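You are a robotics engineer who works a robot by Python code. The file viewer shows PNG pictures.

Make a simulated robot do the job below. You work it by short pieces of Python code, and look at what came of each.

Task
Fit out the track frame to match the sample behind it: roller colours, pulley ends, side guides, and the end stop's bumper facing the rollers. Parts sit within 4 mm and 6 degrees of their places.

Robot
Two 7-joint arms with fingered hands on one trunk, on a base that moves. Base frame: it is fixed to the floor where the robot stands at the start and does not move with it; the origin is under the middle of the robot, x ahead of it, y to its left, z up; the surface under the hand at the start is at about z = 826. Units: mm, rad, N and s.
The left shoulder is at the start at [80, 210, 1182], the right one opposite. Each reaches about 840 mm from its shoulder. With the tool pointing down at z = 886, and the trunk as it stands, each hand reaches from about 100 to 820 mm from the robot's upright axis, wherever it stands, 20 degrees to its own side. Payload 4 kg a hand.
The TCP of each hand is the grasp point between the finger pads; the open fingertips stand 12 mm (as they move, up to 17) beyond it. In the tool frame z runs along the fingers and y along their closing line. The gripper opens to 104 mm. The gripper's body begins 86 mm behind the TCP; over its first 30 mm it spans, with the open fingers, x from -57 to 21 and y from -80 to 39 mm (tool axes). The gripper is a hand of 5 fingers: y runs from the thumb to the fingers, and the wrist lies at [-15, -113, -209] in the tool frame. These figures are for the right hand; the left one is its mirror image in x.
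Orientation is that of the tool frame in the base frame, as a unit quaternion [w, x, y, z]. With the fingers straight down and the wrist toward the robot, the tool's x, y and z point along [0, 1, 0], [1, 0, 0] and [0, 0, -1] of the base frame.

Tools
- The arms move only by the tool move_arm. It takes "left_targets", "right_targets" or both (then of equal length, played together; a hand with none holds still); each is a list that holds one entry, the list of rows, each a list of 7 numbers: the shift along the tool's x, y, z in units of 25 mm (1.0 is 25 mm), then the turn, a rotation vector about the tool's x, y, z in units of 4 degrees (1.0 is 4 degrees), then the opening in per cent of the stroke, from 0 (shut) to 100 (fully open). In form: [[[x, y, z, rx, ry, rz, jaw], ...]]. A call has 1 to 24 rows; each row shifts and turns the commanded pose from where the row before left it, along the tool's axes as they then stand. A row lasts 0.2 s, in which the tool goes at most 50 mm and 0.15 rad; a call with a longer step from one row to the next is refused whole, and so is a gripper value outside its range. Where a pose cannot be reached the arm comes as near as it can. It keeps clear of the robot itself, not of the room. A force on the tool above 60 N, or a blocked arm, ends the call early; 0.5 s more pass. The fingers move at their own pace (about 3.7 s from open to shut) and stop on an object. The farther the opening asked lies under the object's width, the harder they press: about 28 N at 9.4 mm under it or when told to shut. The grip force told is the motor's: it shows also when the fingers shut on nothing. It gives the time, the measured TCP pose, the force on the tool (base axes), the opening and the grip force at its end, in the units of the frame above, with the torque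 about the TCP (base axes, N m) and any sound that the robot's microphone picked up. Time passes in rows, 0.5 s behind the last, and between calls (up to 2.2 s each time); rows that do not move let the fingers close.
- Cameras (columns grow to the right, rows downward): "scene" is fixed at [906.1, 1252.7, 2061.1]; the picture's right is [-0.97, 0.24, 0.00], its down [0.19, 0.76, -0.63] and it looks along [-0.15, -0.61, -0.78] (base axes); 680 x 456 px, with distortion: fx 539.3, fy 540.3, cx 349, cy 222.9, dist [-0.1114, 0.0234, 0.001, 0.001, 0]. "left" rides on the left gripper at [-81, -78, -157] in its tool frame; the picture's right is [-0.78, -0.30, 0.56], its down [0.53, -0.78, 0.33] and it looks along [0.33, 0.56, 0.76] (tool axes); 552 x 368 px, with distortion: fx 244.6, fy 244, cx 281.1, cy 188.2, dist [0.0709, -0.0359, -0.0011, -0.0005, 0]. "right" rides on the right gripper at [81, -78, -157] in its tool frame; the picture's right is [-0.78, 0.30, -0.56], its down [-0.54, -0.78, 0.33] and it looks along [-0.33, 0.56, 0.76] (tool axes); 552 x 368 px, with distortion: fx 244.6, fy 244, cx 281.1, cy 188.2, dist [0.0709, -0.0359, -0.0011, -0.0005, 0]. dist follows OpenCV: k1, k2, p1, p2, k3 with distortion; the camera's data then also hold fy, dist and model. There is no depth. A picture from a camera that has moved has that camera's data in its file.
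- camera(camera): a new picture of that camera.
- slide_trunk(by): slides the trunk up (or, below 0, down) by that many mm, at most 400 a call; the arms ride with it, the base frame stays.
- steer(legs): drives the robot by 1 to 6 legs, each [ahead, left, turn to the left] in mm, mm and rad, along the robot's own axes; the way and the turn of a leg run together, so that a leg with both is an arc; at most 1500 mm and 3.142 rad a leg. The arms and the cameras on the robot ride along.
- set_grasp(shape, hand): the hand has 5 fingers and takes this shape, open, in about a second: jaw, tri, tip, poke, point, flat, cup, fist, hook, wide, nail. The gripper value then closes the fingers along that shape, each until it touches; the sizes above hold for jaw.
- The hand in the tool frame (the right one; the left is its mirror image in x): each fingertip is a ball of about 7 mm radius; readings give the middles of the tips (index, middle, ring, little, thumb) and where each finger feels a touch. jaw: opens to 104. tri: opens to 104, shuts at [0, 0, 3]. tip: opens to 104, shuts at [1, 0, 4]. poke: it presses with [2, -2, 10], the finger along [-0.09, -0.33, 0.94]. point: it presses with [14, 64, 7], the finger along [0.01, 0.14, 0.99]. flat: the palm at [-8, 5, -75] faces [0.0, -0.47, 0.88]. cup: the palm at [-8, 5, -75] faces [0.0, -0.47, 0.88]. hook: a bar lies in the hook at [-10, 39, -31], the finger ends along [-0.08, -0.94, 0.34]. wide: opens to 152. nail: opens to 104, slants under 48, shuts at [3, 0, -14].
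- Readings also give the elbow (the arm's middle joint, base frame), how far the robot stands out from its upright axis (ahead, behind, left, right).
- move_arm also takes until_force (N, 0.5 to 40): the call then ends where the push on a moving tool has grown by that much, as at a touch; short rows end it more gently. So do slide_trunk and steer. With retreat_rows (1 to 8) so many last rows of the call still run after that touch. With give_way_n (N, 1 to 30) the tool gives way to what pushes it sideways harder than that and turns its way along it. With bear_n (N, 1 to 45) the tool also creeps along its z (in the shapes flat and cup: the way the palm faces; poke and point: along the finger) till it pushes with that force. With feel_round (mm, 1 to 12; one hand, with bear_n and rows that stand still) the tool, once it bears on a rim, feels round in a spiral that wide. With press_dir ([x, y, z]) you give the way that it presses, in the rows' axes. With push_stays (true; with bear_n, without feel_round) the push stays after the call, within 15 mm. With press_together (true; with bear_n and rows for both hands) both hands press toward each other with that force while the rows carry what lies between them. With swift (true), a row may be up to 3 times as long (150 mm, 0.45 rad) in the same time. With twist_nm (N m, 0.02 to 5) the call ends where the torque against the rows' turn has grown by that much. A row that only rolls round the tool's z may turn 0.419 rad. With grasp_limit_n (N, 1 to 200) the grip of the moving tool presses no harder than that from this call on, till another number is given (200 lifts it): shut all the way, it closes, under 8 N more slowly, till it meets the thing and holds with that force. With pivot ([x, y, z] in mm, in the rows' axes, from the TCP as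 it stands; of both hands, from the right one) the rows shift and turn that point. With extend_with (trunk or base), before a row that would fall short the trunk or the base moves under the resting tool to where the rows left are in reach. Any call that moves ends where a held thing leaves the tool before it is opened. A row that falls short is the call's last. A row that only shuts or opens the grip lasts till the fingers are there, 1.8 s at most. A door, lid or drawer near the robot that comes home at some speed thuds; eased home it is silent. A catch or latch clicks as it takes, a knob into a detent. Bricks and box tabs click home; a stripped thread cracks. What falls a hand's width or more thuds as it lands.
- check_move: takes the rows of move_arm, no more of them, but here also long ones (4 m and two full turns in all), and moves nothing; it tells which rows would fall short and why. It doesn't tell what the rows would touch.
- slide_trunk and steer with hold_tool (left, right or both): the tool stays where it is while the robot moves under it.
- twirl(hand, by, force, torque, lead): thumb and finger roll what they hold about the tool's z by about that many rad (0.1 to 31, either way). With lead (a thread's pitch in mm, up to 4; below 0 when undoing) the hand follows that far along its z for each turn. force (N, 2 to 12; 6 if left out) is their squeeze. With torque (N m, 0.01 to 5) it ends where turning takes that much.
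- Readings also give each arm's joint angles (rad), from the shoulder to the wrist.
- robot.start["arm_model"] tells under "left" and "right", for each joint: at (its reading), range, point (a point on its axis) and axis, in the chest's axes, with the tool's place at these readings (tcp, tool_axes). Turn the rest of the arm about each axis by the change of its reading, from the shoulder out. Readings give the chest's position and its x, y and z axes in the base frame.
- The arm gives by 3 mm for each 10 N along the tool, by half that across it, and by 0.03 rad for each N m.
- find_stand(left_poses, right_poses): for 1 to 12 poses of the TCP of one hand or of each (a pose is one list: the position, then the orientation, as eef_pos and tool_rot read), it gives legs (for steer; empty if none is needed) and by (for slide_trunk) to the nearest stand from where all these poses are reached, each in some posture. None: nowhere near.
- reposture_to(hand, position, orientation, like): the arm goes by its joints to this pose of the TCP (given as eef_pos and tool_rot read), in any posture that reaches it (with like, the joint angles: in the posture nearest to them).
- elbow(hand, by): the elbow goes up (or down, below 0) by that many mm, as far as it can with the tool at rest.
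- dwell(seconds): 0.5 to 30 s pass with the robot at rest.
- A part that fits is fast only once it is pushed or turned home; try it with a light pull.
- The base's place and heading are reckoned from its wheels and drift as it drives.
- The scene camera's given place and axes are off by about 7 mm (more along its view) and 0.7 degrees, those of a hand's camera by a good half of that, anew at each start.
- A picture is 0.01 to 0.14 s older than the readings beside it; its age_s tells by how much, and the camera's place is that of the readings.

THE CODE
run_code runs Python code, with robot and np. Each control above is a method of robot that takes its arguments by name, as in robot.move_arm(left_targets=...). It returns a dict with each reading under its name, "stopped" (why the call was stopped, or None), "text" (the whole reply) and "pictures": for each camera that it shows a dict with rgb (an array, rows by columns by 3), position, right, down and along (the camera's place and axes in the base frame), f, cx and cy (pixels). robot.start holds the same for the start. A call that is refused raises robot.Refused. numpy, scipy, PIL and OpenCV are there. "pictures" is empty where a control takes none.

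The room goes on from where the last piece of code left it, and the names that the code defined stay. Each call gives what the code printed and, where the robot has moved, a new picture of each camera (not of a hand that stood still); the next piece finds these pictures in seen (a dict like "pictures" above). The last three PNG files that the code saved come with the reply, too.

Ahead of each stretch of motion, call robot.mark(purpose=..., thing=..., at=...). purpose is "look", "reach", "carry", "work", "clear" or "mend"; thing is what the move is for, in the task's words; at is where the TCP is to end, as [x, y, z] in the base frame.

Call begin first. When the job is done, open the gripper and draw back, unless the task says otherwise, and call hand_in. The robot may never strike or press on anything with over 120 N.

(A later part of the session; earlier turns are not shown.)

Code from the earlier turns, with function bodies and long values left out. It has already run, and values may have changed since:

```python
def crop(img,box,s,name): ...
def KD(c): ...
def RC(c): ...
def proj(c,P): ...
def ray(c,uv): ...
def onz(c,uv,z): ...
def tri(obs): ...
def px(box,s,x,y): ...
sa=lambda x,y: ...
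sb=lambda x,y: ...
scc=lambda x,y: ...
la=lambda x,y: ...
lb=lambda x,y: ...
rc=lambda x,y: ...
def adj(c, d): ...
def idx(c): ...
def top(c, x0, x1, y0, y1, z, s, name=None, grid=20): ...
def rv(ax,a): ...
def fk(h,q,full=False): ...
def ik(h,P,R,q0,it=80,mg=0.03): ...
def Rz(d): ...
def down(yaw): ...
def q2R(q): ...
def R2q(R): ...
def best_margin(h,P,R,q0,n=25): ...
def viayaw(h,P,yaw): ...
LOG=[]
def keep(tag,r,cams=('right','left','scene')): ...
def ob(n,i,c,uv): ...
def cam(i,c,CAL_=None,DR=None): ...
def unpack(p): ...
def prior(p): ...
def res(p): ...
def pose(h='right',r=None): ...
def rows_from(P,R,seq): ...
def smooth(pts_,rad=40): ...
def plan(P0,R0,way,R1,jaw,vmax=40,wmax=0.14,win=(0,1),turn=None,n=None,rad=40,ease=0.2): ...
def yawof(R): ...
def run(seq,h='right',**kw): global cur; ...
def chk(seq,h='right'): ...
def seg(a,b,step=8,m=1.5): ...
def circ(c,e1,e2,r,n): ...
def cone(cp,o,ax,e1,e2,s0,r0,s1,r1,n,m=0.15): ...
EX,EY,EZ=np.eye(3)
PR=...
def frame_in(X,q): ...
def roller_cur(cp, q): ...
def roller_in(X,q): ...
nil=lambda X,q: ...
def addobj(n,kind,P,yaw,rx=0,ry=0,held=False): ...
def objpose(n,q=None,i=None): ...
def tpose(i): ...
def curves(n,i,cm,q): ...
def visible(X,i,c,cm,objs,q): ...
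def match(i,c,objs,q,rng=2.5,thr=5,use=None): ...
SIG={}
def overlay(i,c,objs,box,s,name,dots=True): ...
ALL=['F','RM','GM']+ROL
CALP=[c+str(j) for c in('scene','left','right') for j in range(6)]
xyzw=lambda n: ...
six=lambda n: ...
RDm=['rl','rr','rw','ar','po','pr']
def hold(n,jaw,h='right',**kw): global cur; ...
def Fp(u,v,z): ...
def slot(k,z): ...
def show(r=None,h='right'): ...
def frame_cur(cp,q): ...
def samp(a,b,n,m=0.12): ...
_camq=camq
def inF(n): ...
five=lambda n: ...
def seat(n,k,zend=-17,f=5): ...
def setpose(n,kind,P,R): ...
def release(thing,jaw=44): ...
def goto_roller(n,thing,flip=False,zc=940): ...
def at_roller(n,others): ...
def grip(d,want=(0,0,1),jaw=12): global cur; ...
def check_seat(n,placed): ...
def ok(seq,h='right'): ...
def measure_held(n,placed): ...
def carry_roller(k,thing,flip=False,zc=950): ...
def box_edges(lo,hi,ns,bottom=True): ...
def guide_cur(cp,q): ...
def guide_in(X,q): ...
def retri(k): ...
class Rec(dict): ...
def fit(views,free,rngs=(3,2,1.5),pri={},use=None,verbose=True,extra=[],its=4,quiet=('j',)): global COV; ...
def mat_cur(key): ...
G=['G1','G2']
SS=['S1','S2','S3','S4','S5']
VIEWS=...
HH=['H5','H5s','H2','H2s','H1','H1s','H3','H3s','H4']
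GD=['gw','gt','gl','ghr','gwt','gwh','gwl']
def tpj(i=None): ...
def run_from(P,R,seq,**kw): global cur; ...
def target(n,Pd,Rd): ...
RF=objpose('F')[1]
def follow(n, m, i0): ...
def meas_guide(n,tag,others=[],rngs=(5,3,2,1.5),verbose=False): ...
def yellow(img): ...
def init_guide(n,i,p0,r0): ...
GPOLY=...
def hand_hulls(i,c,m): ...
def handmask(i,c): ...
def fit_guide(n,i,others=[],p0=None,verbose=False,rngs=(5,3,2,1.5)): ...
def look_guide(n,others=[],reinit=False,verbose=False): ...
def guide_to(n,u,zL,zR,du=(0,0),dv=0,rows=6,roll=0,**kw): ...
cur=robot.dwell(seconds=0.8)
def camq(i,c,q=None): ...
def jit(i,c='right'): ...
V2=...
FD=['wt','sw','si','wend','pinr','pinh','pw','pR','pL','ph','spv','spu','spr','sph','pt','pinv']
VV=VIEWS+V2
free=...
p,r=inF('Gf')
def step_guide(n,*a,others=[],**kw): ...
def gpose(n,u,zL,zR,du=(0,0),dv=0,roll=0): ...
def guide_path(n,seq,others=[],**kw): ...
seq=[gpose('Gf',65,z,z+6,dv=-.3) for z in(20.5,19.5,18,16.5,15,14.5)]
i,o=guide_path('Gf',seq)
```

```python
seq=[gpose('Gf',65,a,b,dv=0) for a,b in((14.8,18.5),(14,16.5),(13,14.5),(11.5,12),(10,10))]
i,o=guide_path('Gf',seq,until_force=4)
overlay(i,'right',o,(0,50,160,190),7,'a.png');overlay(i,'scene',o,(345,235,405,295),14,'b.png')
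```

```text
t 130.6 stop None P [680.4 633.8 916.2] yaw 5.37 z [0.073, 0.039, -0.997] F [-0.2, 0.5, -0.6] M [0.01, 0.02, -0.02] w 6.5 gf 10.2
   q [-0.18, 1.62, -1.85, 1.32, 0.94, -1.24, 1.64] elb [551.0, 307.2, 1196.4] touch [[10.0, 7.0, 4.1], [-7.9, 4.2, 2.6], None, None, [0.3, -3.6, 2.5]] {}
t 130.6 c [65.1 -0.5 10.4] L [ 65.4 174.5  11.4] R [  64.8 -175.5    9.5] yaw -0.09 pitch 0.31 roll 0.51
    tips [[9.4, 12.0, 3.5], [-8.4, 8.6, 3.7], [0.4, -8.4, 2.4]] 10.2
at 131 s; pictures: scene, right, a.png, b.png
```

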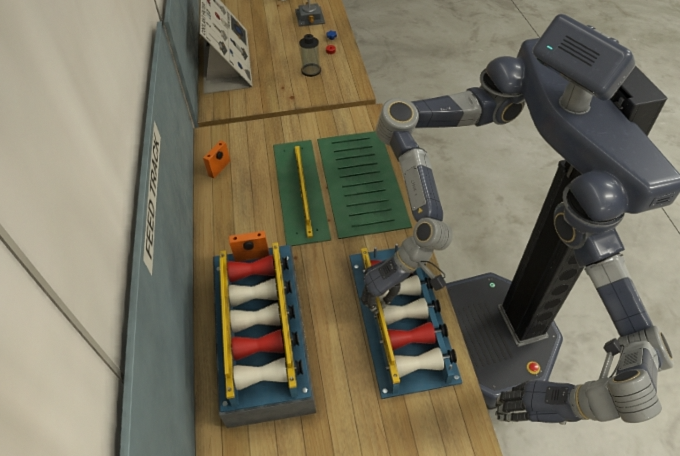

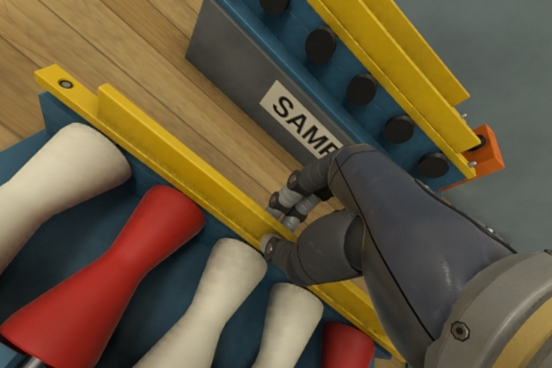

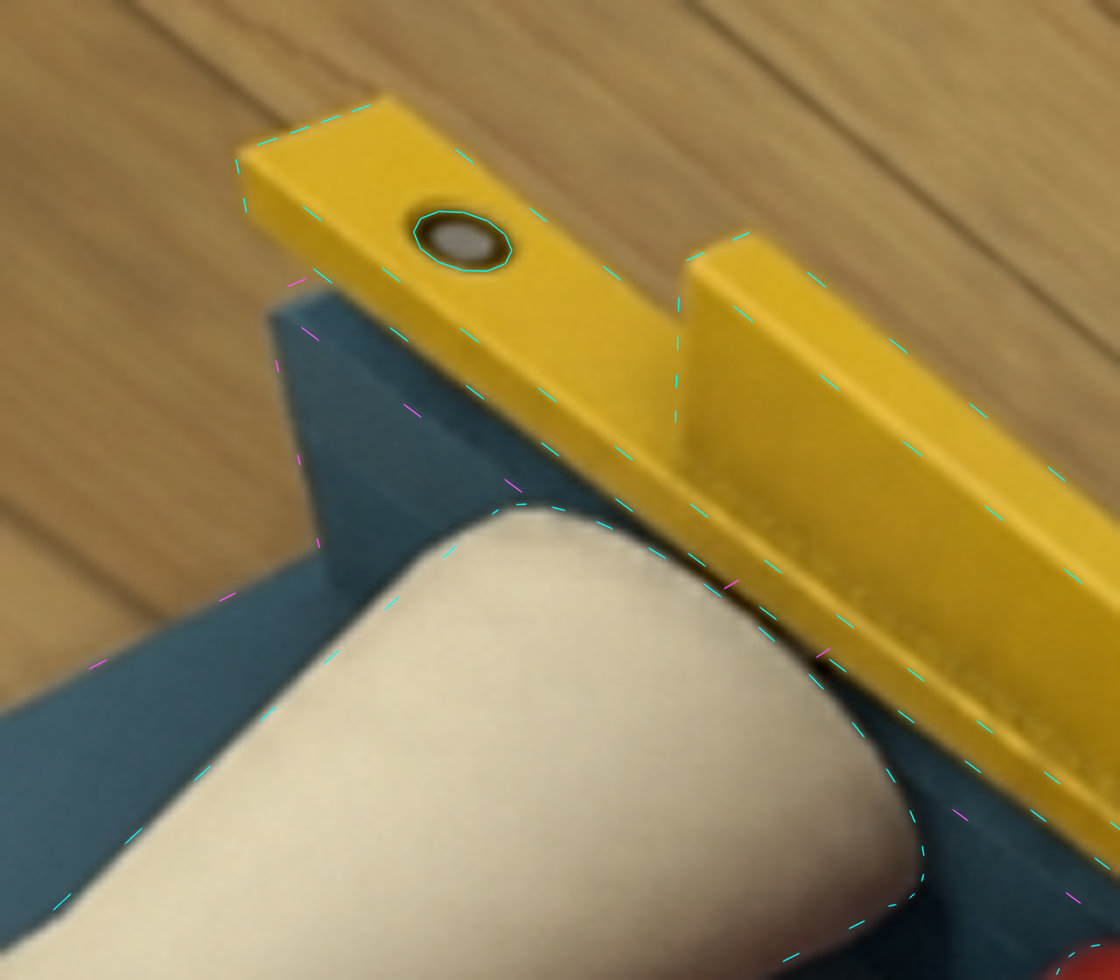

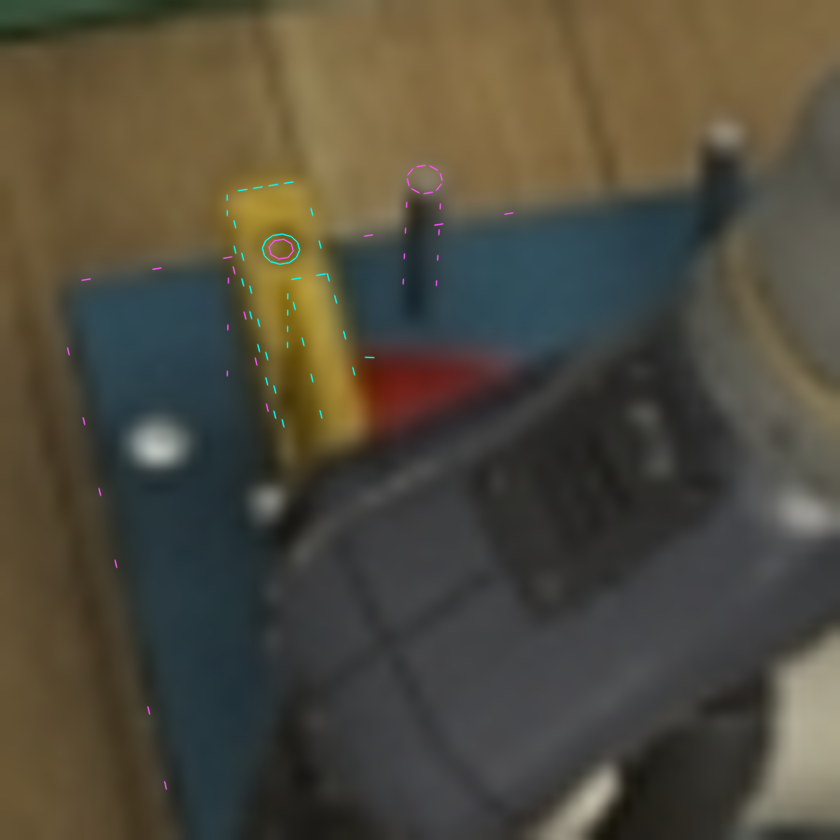

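```python
seq=[gpose('Gf',65,z,z,dv=-.2) for z in(8.5,6,3.5,1.5,0,-1,-2,-3)]
i,o=guide_path('Gf',seq,until_force=5)
overlay(i,'right',o,(0,50,300,300),4,'a.png');overlay(i,'left',o,(270,50,370,150),10,'b.png')
```

```text
t 132.9 stop stopped in row 8 (right hand): the force on the tool changed by as much as was asked; the commanded pose now lies on the row's line, as far along as the tool got P [681.2 635.6 907.3] yaw 5.28 z [0.079, 0.036, -0.996] F [0.4, 0.2, 0.3] M [0.0, -0.05, 0.01] w 7.5 gf 10.1
   q [-0.19, 1.6, -1.86, 1.31, 0.91, -1.23, 1.66] elb [549.5, 310.4, 1190.9] touch [[9.3, 7.0, 4.5], [-7.7, 3.9, 2.8], None, None, [-0.6, -2.2, 2.1]] {'stopped in row 8 (right hand)': "the force on the tool changed by as much as was asked; the commanded pose now lies on the row's line, as far along as the tool got"}
t 132.9 c [65.   0.6  1.5] L [ 65.3 175.6   1.7] R [  64.7 -174.4    1.3] yaw -0.09 pitch 0.06 roll 0.14
    tips [[9.4, 12.0, 3.5], [-8.4, 8.6, 3.7], [0.4, -8.4, 2.4]] 10.1
at 133 s; pictures: scene, right, a.png, b.png
```

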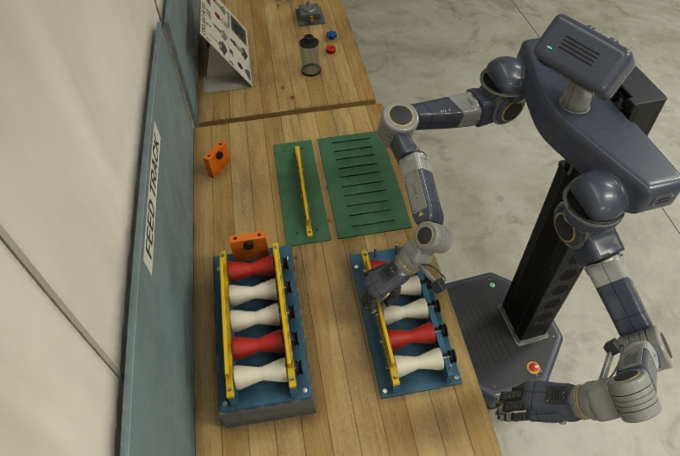

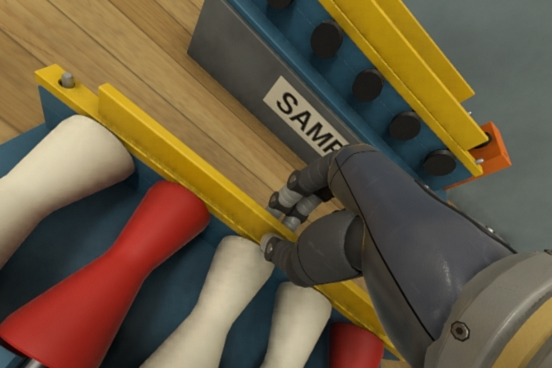

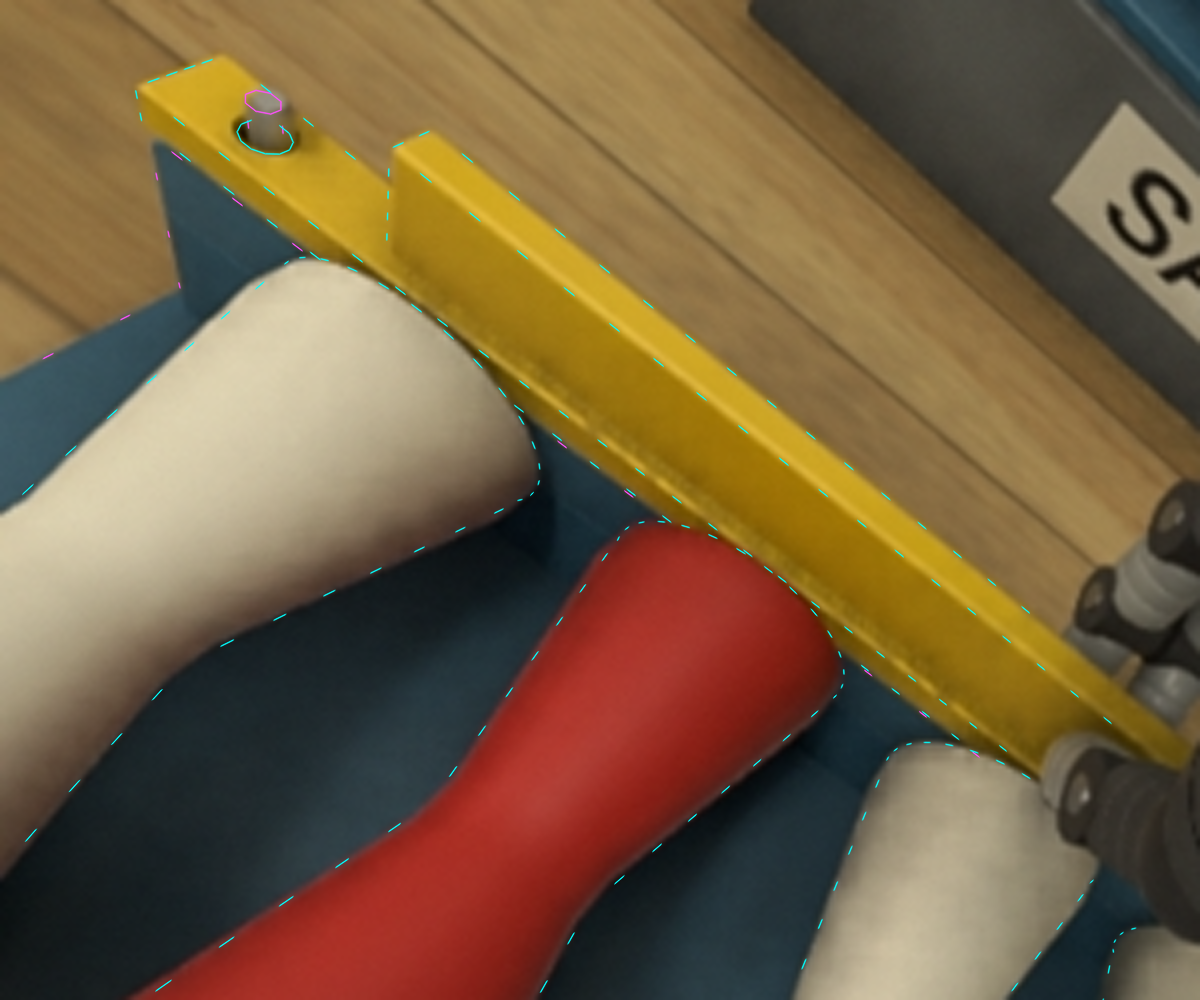

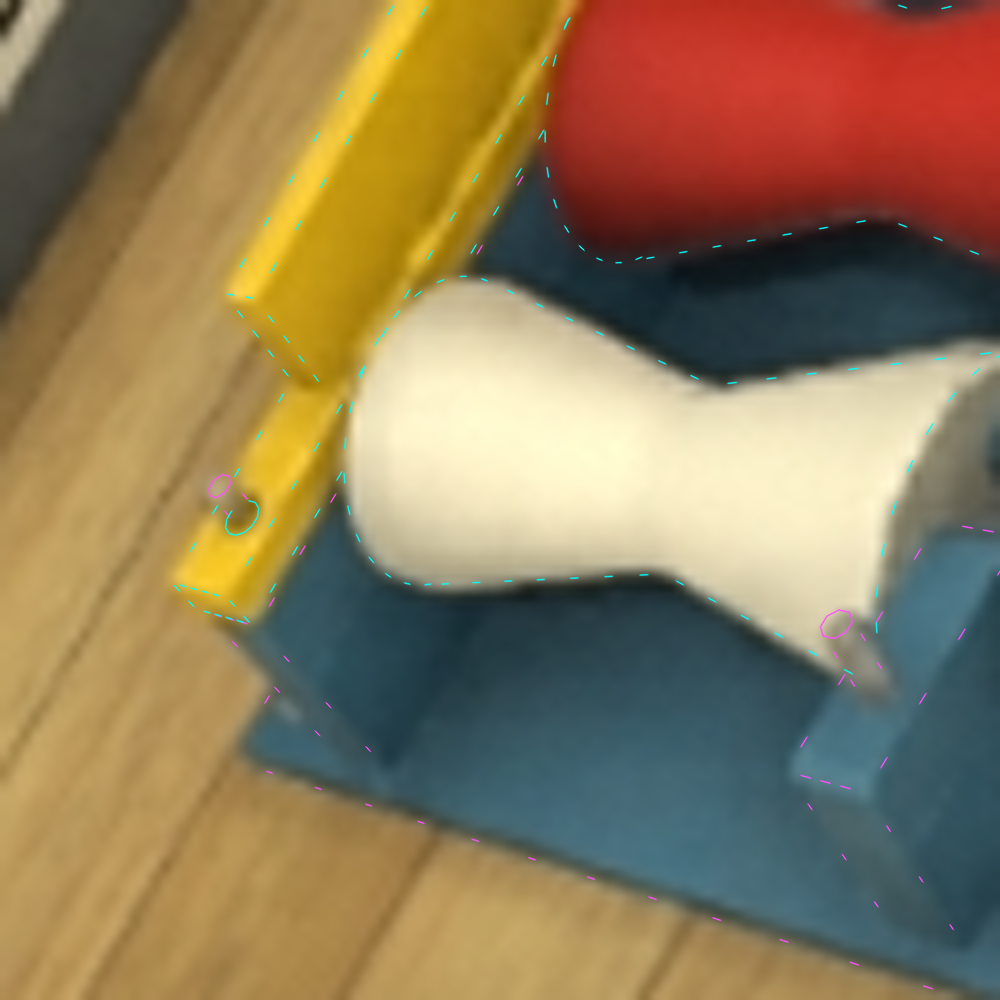

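```python
release('side guide',22)
P,R=pose();g,RG=objpose('G1')
robot.mark(purpose='reach',thing='side guide',at=[g[0],g[1],851])
way=[P-R[:,2]*45,(g[0],g[1],930),(g[0],g[1],851)];L=smooth([P]+way)[1]
seq=plan(P,R,way,down(PR['G1.yaw']),26,win=(40/L,1-60/L),rad=35)
if ok(seq):
    run(seq);e=keep('atG1',cur);i=len(LOG)-1
    fit([(i,'right',['G1','GM']),(i,'scene',['G1'])],jit(i)+['G1.x','G1.y','G1.yaw'],rngs=(4,3,2,1.5))
    P,R=tpj();d=R.T@(objpose('G1')[0]-P);print('in tool',d)
    overlay(i,'right',['G1','GM'],(0,0,420,368),3,'a.png')
    fit([(i,c,['F','Gf']+SS) for c in('left','scene')],six('Gf')+jit(i,'left'),rngs=(2,1.5));print(inF('Gf')[0])
```

```text
t 134.4 stop None P [681.  635.8 907.1] yaw 5.37 z [0.08, 0.038, -0.996] F [0.13, -0.15, -0.02] M [0.01, 0.02, -0.02] w 21.3 gf 0.0
   q [-0.19, 1.6, -1.86, 1.31, 0.91, -1.23, 1.66] elb [549.5, 310.4, 1190.9] touch None {}
t 139.5 stop None P [783.  129.7 850.5] yaw -4.05 z [-0.003, -0.003, -1.0] F [0.3, 0.0, -0.1] M [-0.01, 0.0, -0.04] w 25.2 gf 0.1
   q [0.97, 1.54, -1.97, 1.3, 1.22, -0.62, 0.69] elb [415.8, 13.5, 1173.8] touch None {}
r44/G1:107,0.06 r44/GM:25,0.07 s44/G1:125,0.27
j44right0 -0.23(0.20), j44right1 -0.06(0.32), j44right2 -0.69(0.26), j44right3 -0.01(0.05), j44right4 -0.01(0.05), j44right5 0.01(0.04), G1.x 779.63(0.13), G1.y 131.24(0.18), G1.yaw -4.89(0.05)
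in tool [ 1.4 -3.2 26.6]
l44/F:118,0.13 l44/Gf:111,0.20 l44/S2:9,0.32 l44/S3:66,0.23 l44/S4:74,0.27 l44/S5:73,0.22 s44/F:236,0.15 s44/Gf:230,0.22 s44/S1:66,0.20 s44/S2:66,0.21 s44/S3:66,0.21 s44/S4:65,0.19 s44/S5:67,0.24
Gf.x 683.26(0.16), Gf.y 635.08(0.22), Gf.z 877.38(0.25), Gf.yaw -3.77(0.05), Gf.rx -0.04(0.11), Gf.ry -0.65(0.37), j44left0 -0.11(0.35), j44left1 -1.22(0.33), j44left2 0.12(0.38), j44left3 -0.04(0.04), j44left4 -0.02(0.05), j44left5 -0.03(0.04)
[65.6  0.5  1.4]
at 139 s; pictures: scene, right, a.png
```

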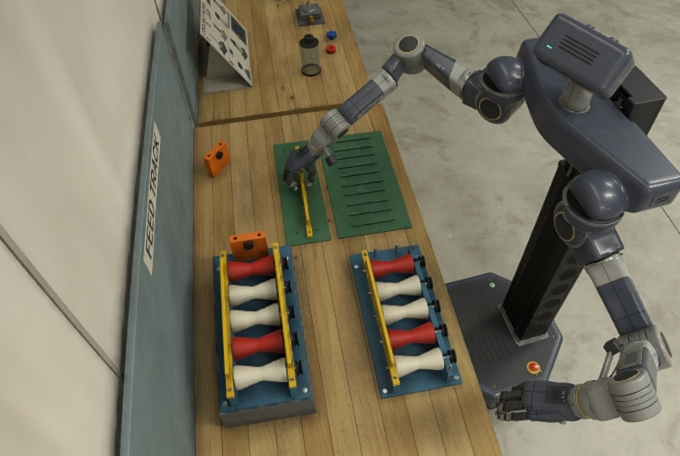

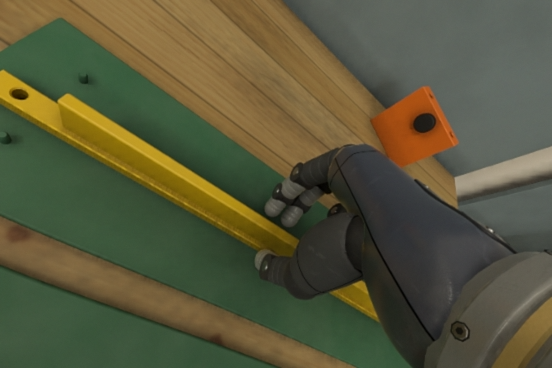

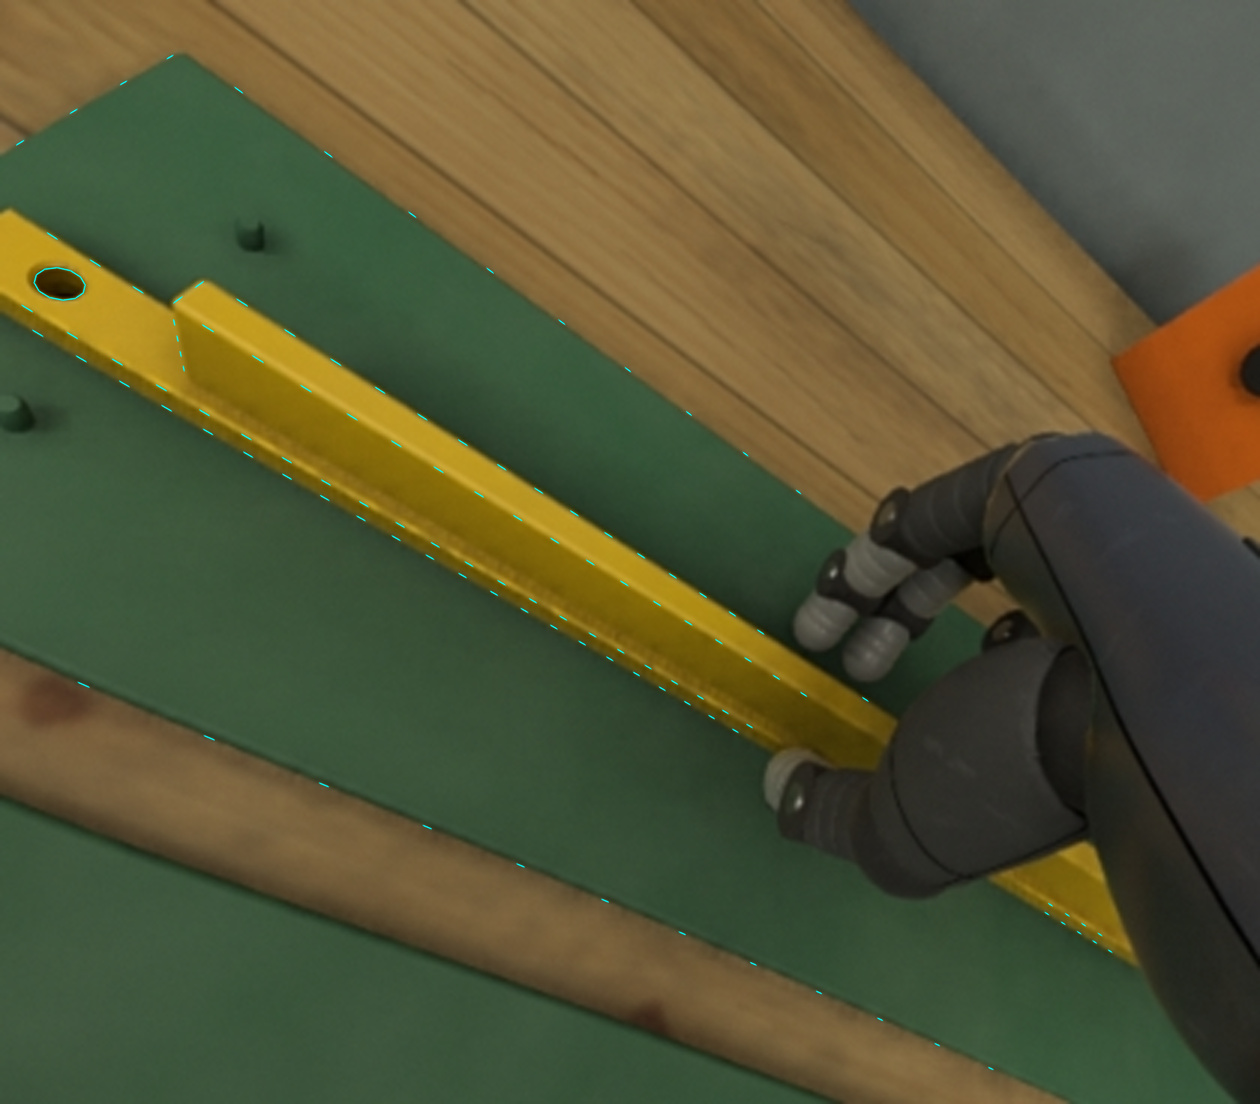

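```python
s=(d-[0,0.5,26])/25
cur=robot.move_arm(right_targets=[[[float(s[0]),float(s[1]),float(s[2]),0,0,0.84/4,22],[0,0,0,0,0,0,0]]],grasp_limit_n=9);show();print(cur['right_fingertips'])
e=keep('gripG1',cur);i=len(LOG)-1;LOG[i]['poly']=GPOLY
fit([(i,'right',['G1','GM'])],jit(i),use=['GM'],verbose=False)
setpose('G1a','guide',*objpose('G1'))
fit([(i,'right',['G1a']),(i,'scene',['G1a'])],six('G1a'),rngs=(5,3,2,1.5))
t=cur.get('right_touch')
if t and all(t[k] is not None for k in(0,1,4)) and abs(PR['G1a.ry'])<8:
    P1,R1,_=gpose('G1a',-65,30,36)
    robot.mark(purpose='carry',thing='side guide',at=(P1-[0,0,32]).tolist())
    P,R=tpj();way=[(P[0],P[1],965),(P1[0],P1[1]-60,965),P1];L=smooth([P]+way)[1]
    seq=plan(P,R,way,R1,0,vmax=39,win=(70/L,.8));print(len(seq))
    if ok(seq+[(P1-[0,0,35],R1,0)]):
        run(seq);keep('overGn',cur);follow('G1a','Gn',i);i=len(LOG)-1
        o=fit_guide('Gn',i,['Gf'],p0=objpose('Gn'),verbose=True);print(cur['right_fingertips'])
        overlay(i,'right',o,(0,0,420,368),3,'a.png');overlay(i,'left',o,(260,0,460,170),5,'b.png');overlay(i,'scene',o,(330,220,470,400),6,'c.png')
```

```text
t 141.4 stop None P [779.3 132.6 850.8] yaw -4.54 z [-0.003, -0.008, -1.0] F [-0.5, 0.7, -0.5] M [0.03, -0.04, -0.02] w 3.1 gf 8.9
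   q [0.97, 1.55, -1.97, 1.32, 1.2, -0.63, 0.73] elb [413.5, 12.8, 1177.8] touch [[8.8, 2.9, 4.3], [-8.8, 3.1, 4.7], None, None, [-0.2, -5.0, 2.7]] {}
[[9.2, 8.8, 4.3], [-9.6, 9.1, 3.8], [-25.3, -7.9, -60.9], [-36.0, -7.8, -66.5], [0.4, -11.4, 2.6]]
r45/G1a:113,0.07 s45/G1a:127,0.27
G1a.x 776.54(0.27), G1a.y 131.88(0.15), G1a.z 824.25(0.70), G1a.yaw -4.89(0.10), G1a.rx -0.27(0.24), G1a.ry 0.87(0.18)
22
t 146.8 stop None P [558.3 644.6 935. ] yaw -3.56 z [0.011, -0.014, -1.0] F [-0.7, -0.2, -1.5] M [0.03, -0.01, -0.02] w 2.6 gf 9.6
   q [-0.36, 1.65, -1.78, 1.49, 1.06, -1.62, 1.96] elb [538.4, 361.2, 1204.0] touch [[9.0, 3.1, 4.5], [-8.8, 3.2, 4.3], None, None, [0.0, -5.5, 3.1]] {}
r46/Gn:101,0.11 l46/Gn:106,0.17 s46/Gn:167,0.20
Gn.x 555.68(0.09), Gn.y 643.72(0.10), Gn.z 909.29(0.18), Gn.yaw -1.22(0.04), Gn.rx -0.32(0.07), Gn.ry 0.84(0.15)
t 146.8 c [-62.3   0.8  33.3] L [-70.  175.6  32.4] R [ -54.5 -174.1   34.3] yaw 2.53 pitch -0.32 roll 0.84
[[9.1, 6.6, 4.2], [-9.6, 9.1, 3.8], [-24.8, -4.2, -65.9], [-36.9, -5.9, -71.1], [0.4, -11.4, 2.6]]
at 147 s; pictures: scene, right, a.png, b.png, c.png
```

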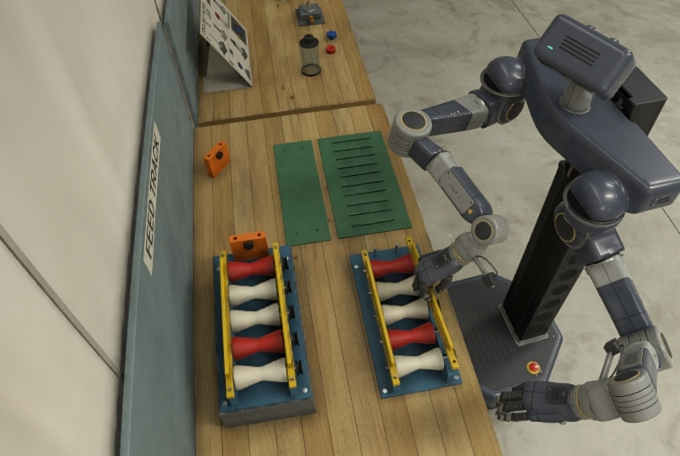

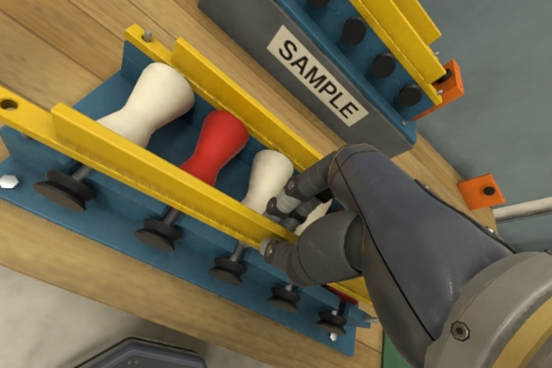

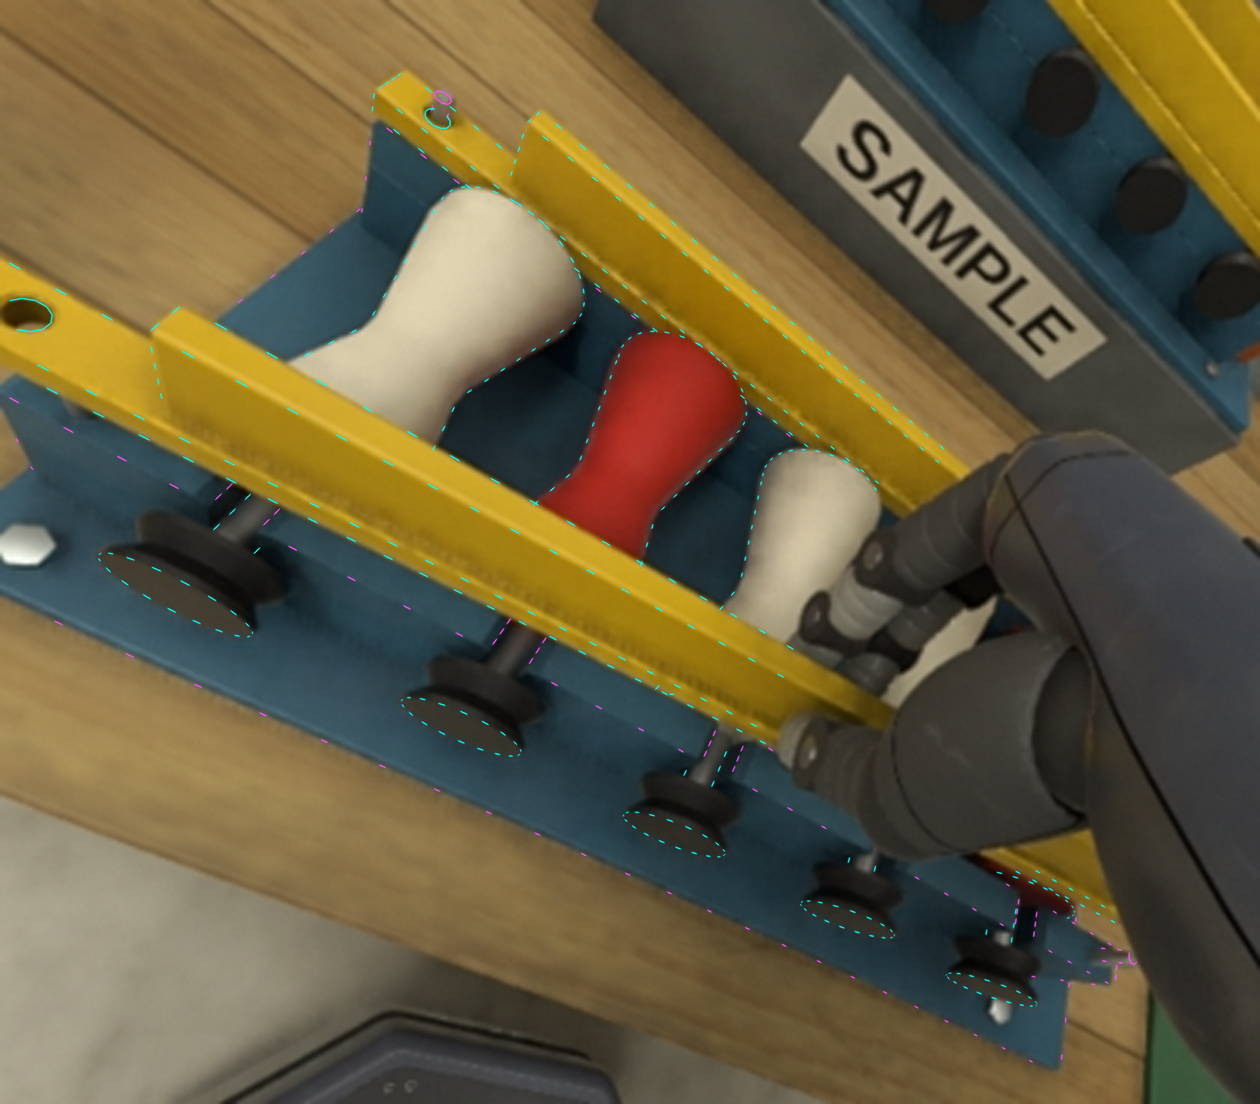

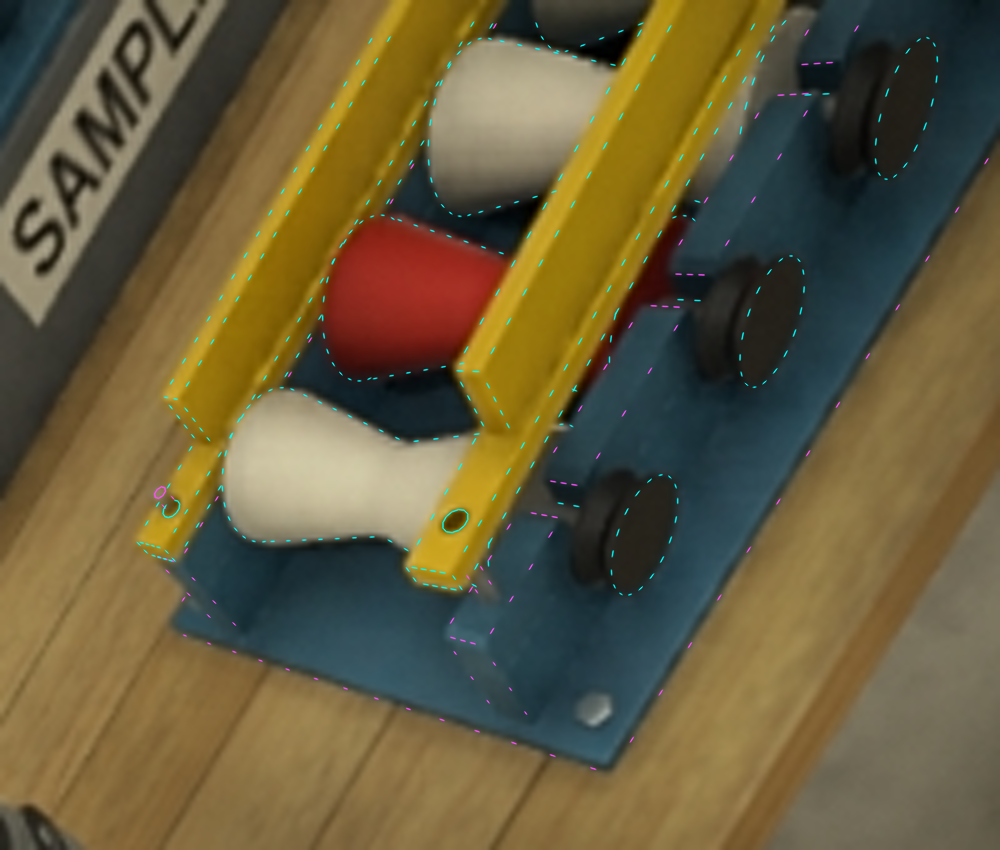

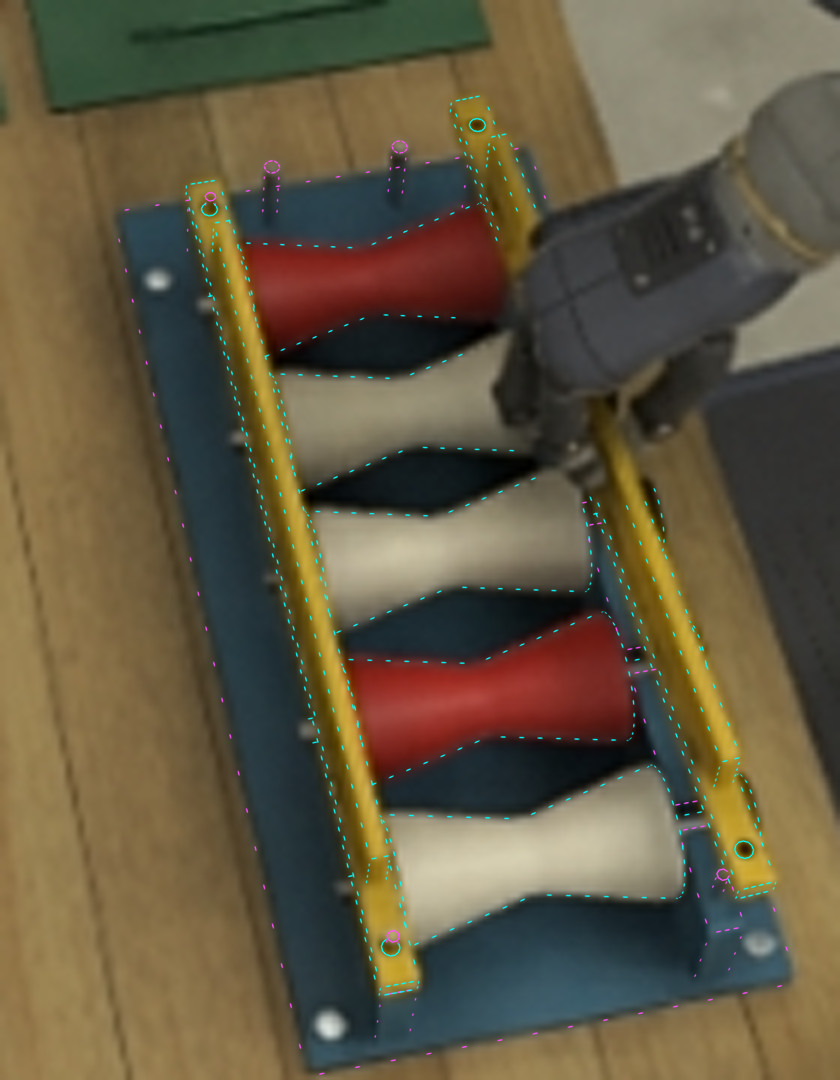

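```python
i,o=step_guide('Gn',-65,22,28,rows=5,others=['Gf'])
```

```text
t 148.0 stop None P [554.7 644.5 929.4] yaw -6.14 z [0.027, -0.03, -0.999] F [-0.6, -0.4, -1.2] M [0.02, 0.01, -0.02] w 2.5 gf 8.7
   q [-0.4, 1.64, -1.79, 1.47, 1.05, -1.66, 2.0] elb [536.8, 368.7, 1201.5] touch [[9.3, 2.2, 4.1], [-9.3, 3.6, 4.7], None, None, [0.6, -5.3, 3.6]] {}
t 148.0 c [-65.    0.1  26.6] L [-65.2 175.1  24.2] R [ -64.7 -174.8   29.1] yaw 0.09 pitch -0.80 roll -0.03
    tips [[9.1, 6.6, 4.2], [-9.6, 9.1, 3.8], [0.4, -11.4, 2.6]] 8.7
at 148 s; pictures: scene, right
```

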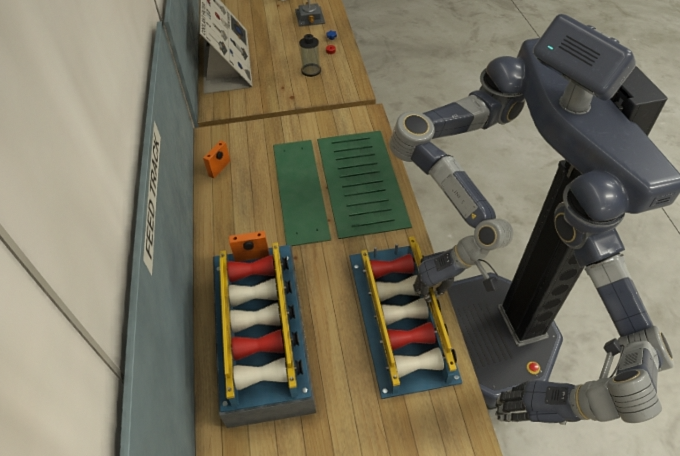

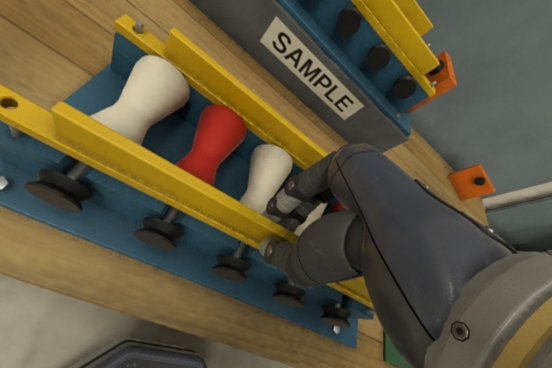

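```python
seq=[gpose('Gn',-65,z,z+5.5) for z in(23,21,19.5,18,16.5,15.5)]
i,o=guide_path('Gn',seq,['Gf'])
```

```text
t 149.6 stop None P [554.5 643.9 919.3] yaw -6.14 z [0.027, -0.03, -0.999] F [-0.5, 0.9, -0.7] M [0.04, 0.0, 0.04] w 2.5 gf 8.9
   q [-0.4, 1.63, -1.82, 1.46, 1.05, -1.64, 2.01] elb [536.3, 370.4, 1199.1] touch [[8.4, 1.2, 3.5], [-9.1, 3.3, 4.2], None, None, [0.3, -4.9, 3.3]] {}
t 149.6 c [-64.4  -0.4  16.8] L [-65.6 174.6  13.9] R [ -63.2 -175.3   19.8] yaw 0.40 pitch -0.96 roll 0.10
    tips [[9.1, 6.6, 4.2], [-9.6, 9.1, 3.8], [0.4, -11.4, 2.6]] 8.9
at 150 s; pictures: scene, right
```

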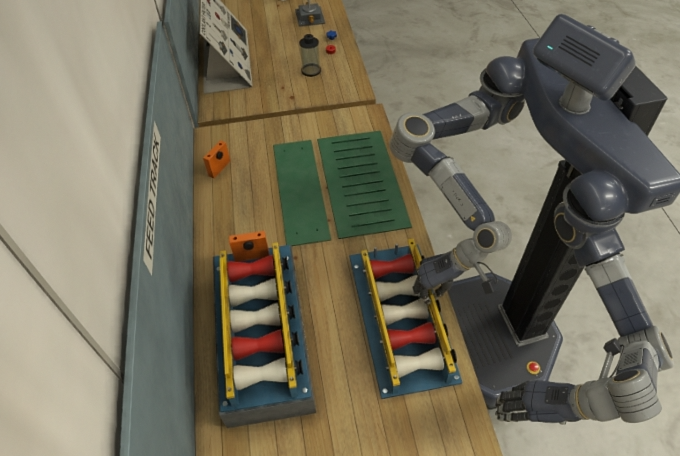

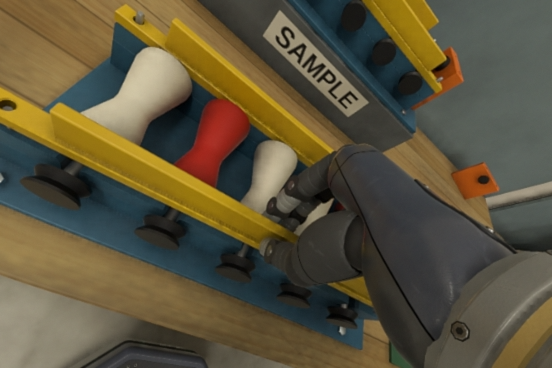

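```python
seq=[gpose('Gn',-65,a,b,du=(-.2,0)) for a,b in((13.9,20),(13.8,19.5),(13.5,18),(13,16.5),(12.5,14.5),(11.5,12.5))]
i,o=guide_path('Gn',seq,['Gf'],until_force=4)
```

```text
t 151.1 stop None P [555.5 644.2 916.2] yaw -6.39 z [0.028, -0.023, -0.999] F [-0.2, 0.5, 0.5] M [-0.03, -0.02, 0.01] w 2.5 gf 9.6
   q [-0.4, 1.62, -1.82, 1.46, 1.04, -1.64, 2.03] elb [537.7, 370.4, 1195.2] touch [[9.2, 2.0, 4.5], [-9.0, 2.7, 4.0], None, None, [0.1, -5.0, 2.8]] {}
t 151.1 c [-64.9  -0.8  13. ] L [-66.1 174.    6.4] R [ -63.7 -175.7   19.7] yaw 0.38 pitch -2.19 roll 0.40
    tips [[9.1, 6.6, 4.2], [-9.2, 9.2, 4.0], [-0.6, -9.8, 2.7]] 9.6
at 151 s; pictures: scene, right
```

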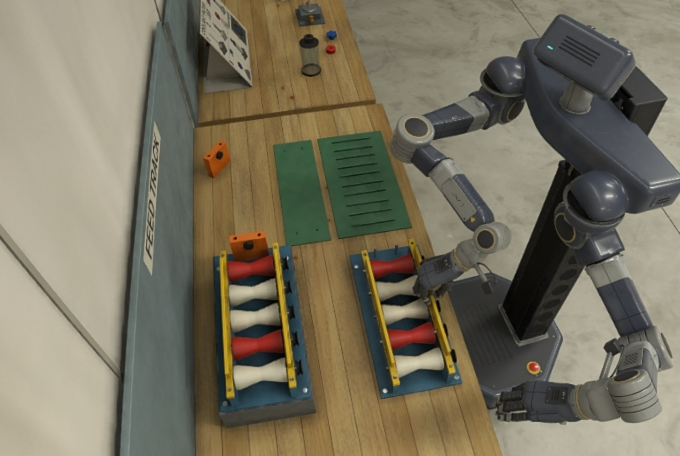

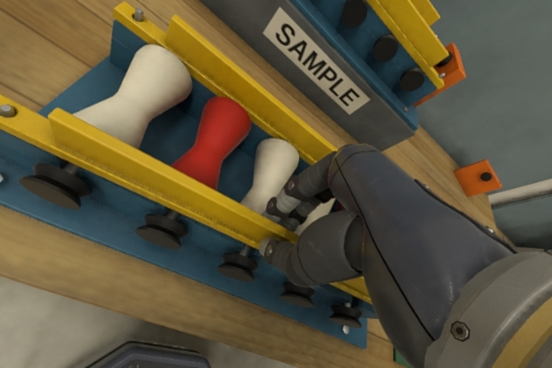

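```python
RF=objpose('F')[1];P,R=tpj()
seq=[(P+RF@np.array([-1.2,0.9,0])*k/4,R,0) for k in(1,2,3,4)]
i,o=guide_path('Gn',seq,['Gf'])
overlay(i,'scene',o,(385,225,445,285),14,'b.png');overlay(i,'right',o,(0,70,140,190),7,'a.png')
```

```text
t 152.0 stop None P [553.2 644.9 916.2] yaw -6.47 z [0.029, -0.017, -0.999] F [0.4, 0.0, -1.4] M [0.01, 0.02, 0.03] w 2.5 gf 9.0
   q [-0.4, 1.62, -1.82, 1.47, 1.03, -1.64, 2.04] elb [536.3, 369.9, 1194.0] touch [[8.9, 2.0, 3.7], [-9.3, 3.4, 4.3], None, None, [0.1, -5.0, 3.4]] {}
t 152.0 c [-66.4   0.4  12.7] L [-66.1 175.4  12.5] R [ -66.7 -174.6   12.9] yaw -0.10 pitch -0.06 roll 0.17
    tips [[9.1, 6.6, 4.2], [-9.2, 9.2, 4.0], [0.2, -10.6, 3.3]] 9.0
at 152 s; pictures: scene, b.png, a.png
```

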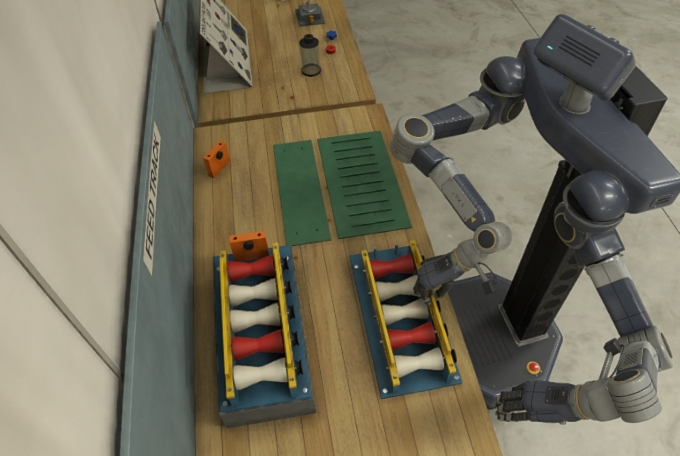

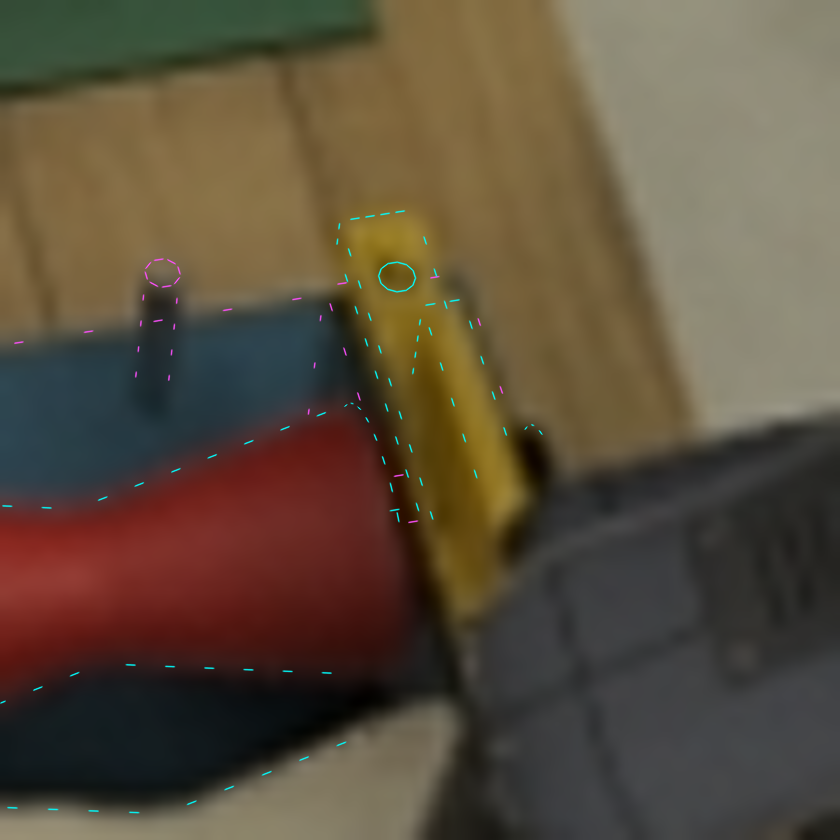

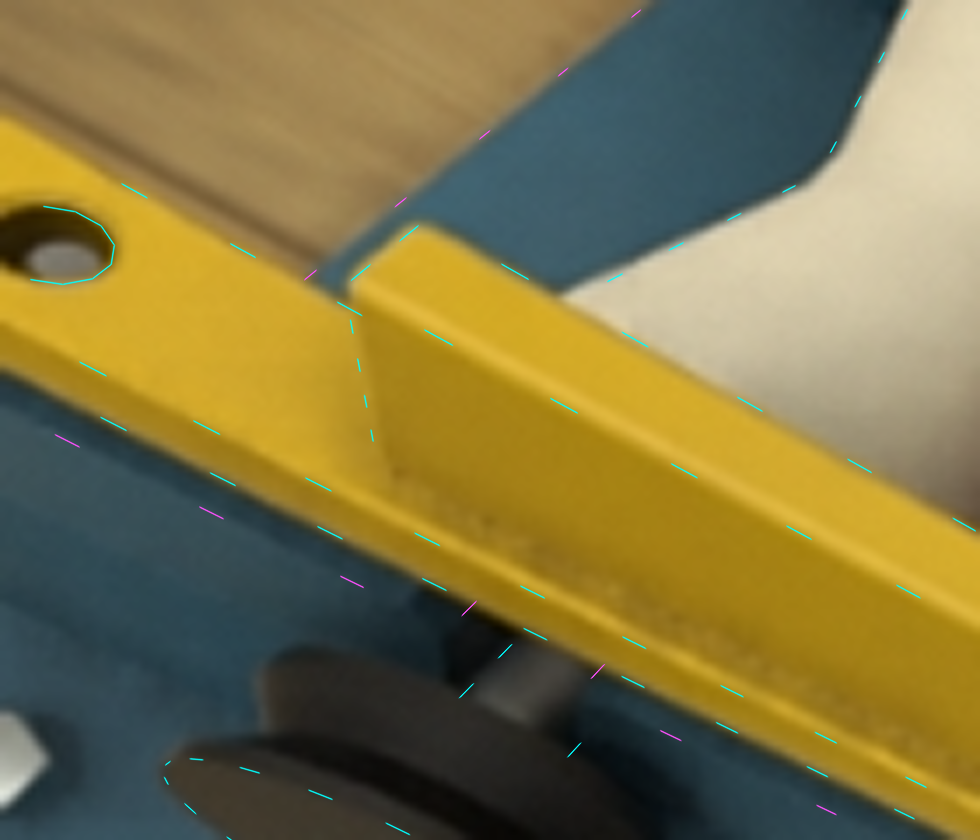

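```python
seq=[gpose('Gn',-65.9,z,z,dv=.2) for z in(11,8.5,6,3.5,1.5,0,-1,-2,-3)]
i,o=guide_path('Gn',seq,['Gf'],until_force=5)
overlay(i,'left',o,(260,0,460,170),5,'b.png')
```

```text
t 154.4 stop stopped in row 9 (right hand): the force on the tool changed by as much as was asked; the commanded pose now lies on the row's line, as far along as the tool got P [553.2 644.2 902.8] yaw -6.47 z [0.029, -0.017, -0.999] F [0.4, -0.5, 0.1] M [0.02, -0.03, 0.01] w 2.8 gf 8.9
   q [-0.4, 1.59, -1.83, 1.46, 1.01, -1.62, 2.04] elb [536.0, 371.6, 1189.2] touch [[9.2, 2.8, 3.8], [-8.8, 3.0, 3.7], None, None, [-0.4, -5.0, 3.8]] {'stopped in row 9 (right hand)': "the force on the tool changed by as much as was asked; the commanded pose now lies on the row's line, as far along as the tool got"}
t 154.4 c [-66.1   0.1   1.6] L [-65.7 175.1   1.3] R [ -66.5 -174.9    1.8] yaw -0.13 pitch -0.09 roll 0.28
    tips [[9.1, 6.6, 4.2], [-9.2, 9.2, 4.0], [0.2, -10.2, 3.3]] 8.9
at 154 s; pictures: scene, right, b.png
```

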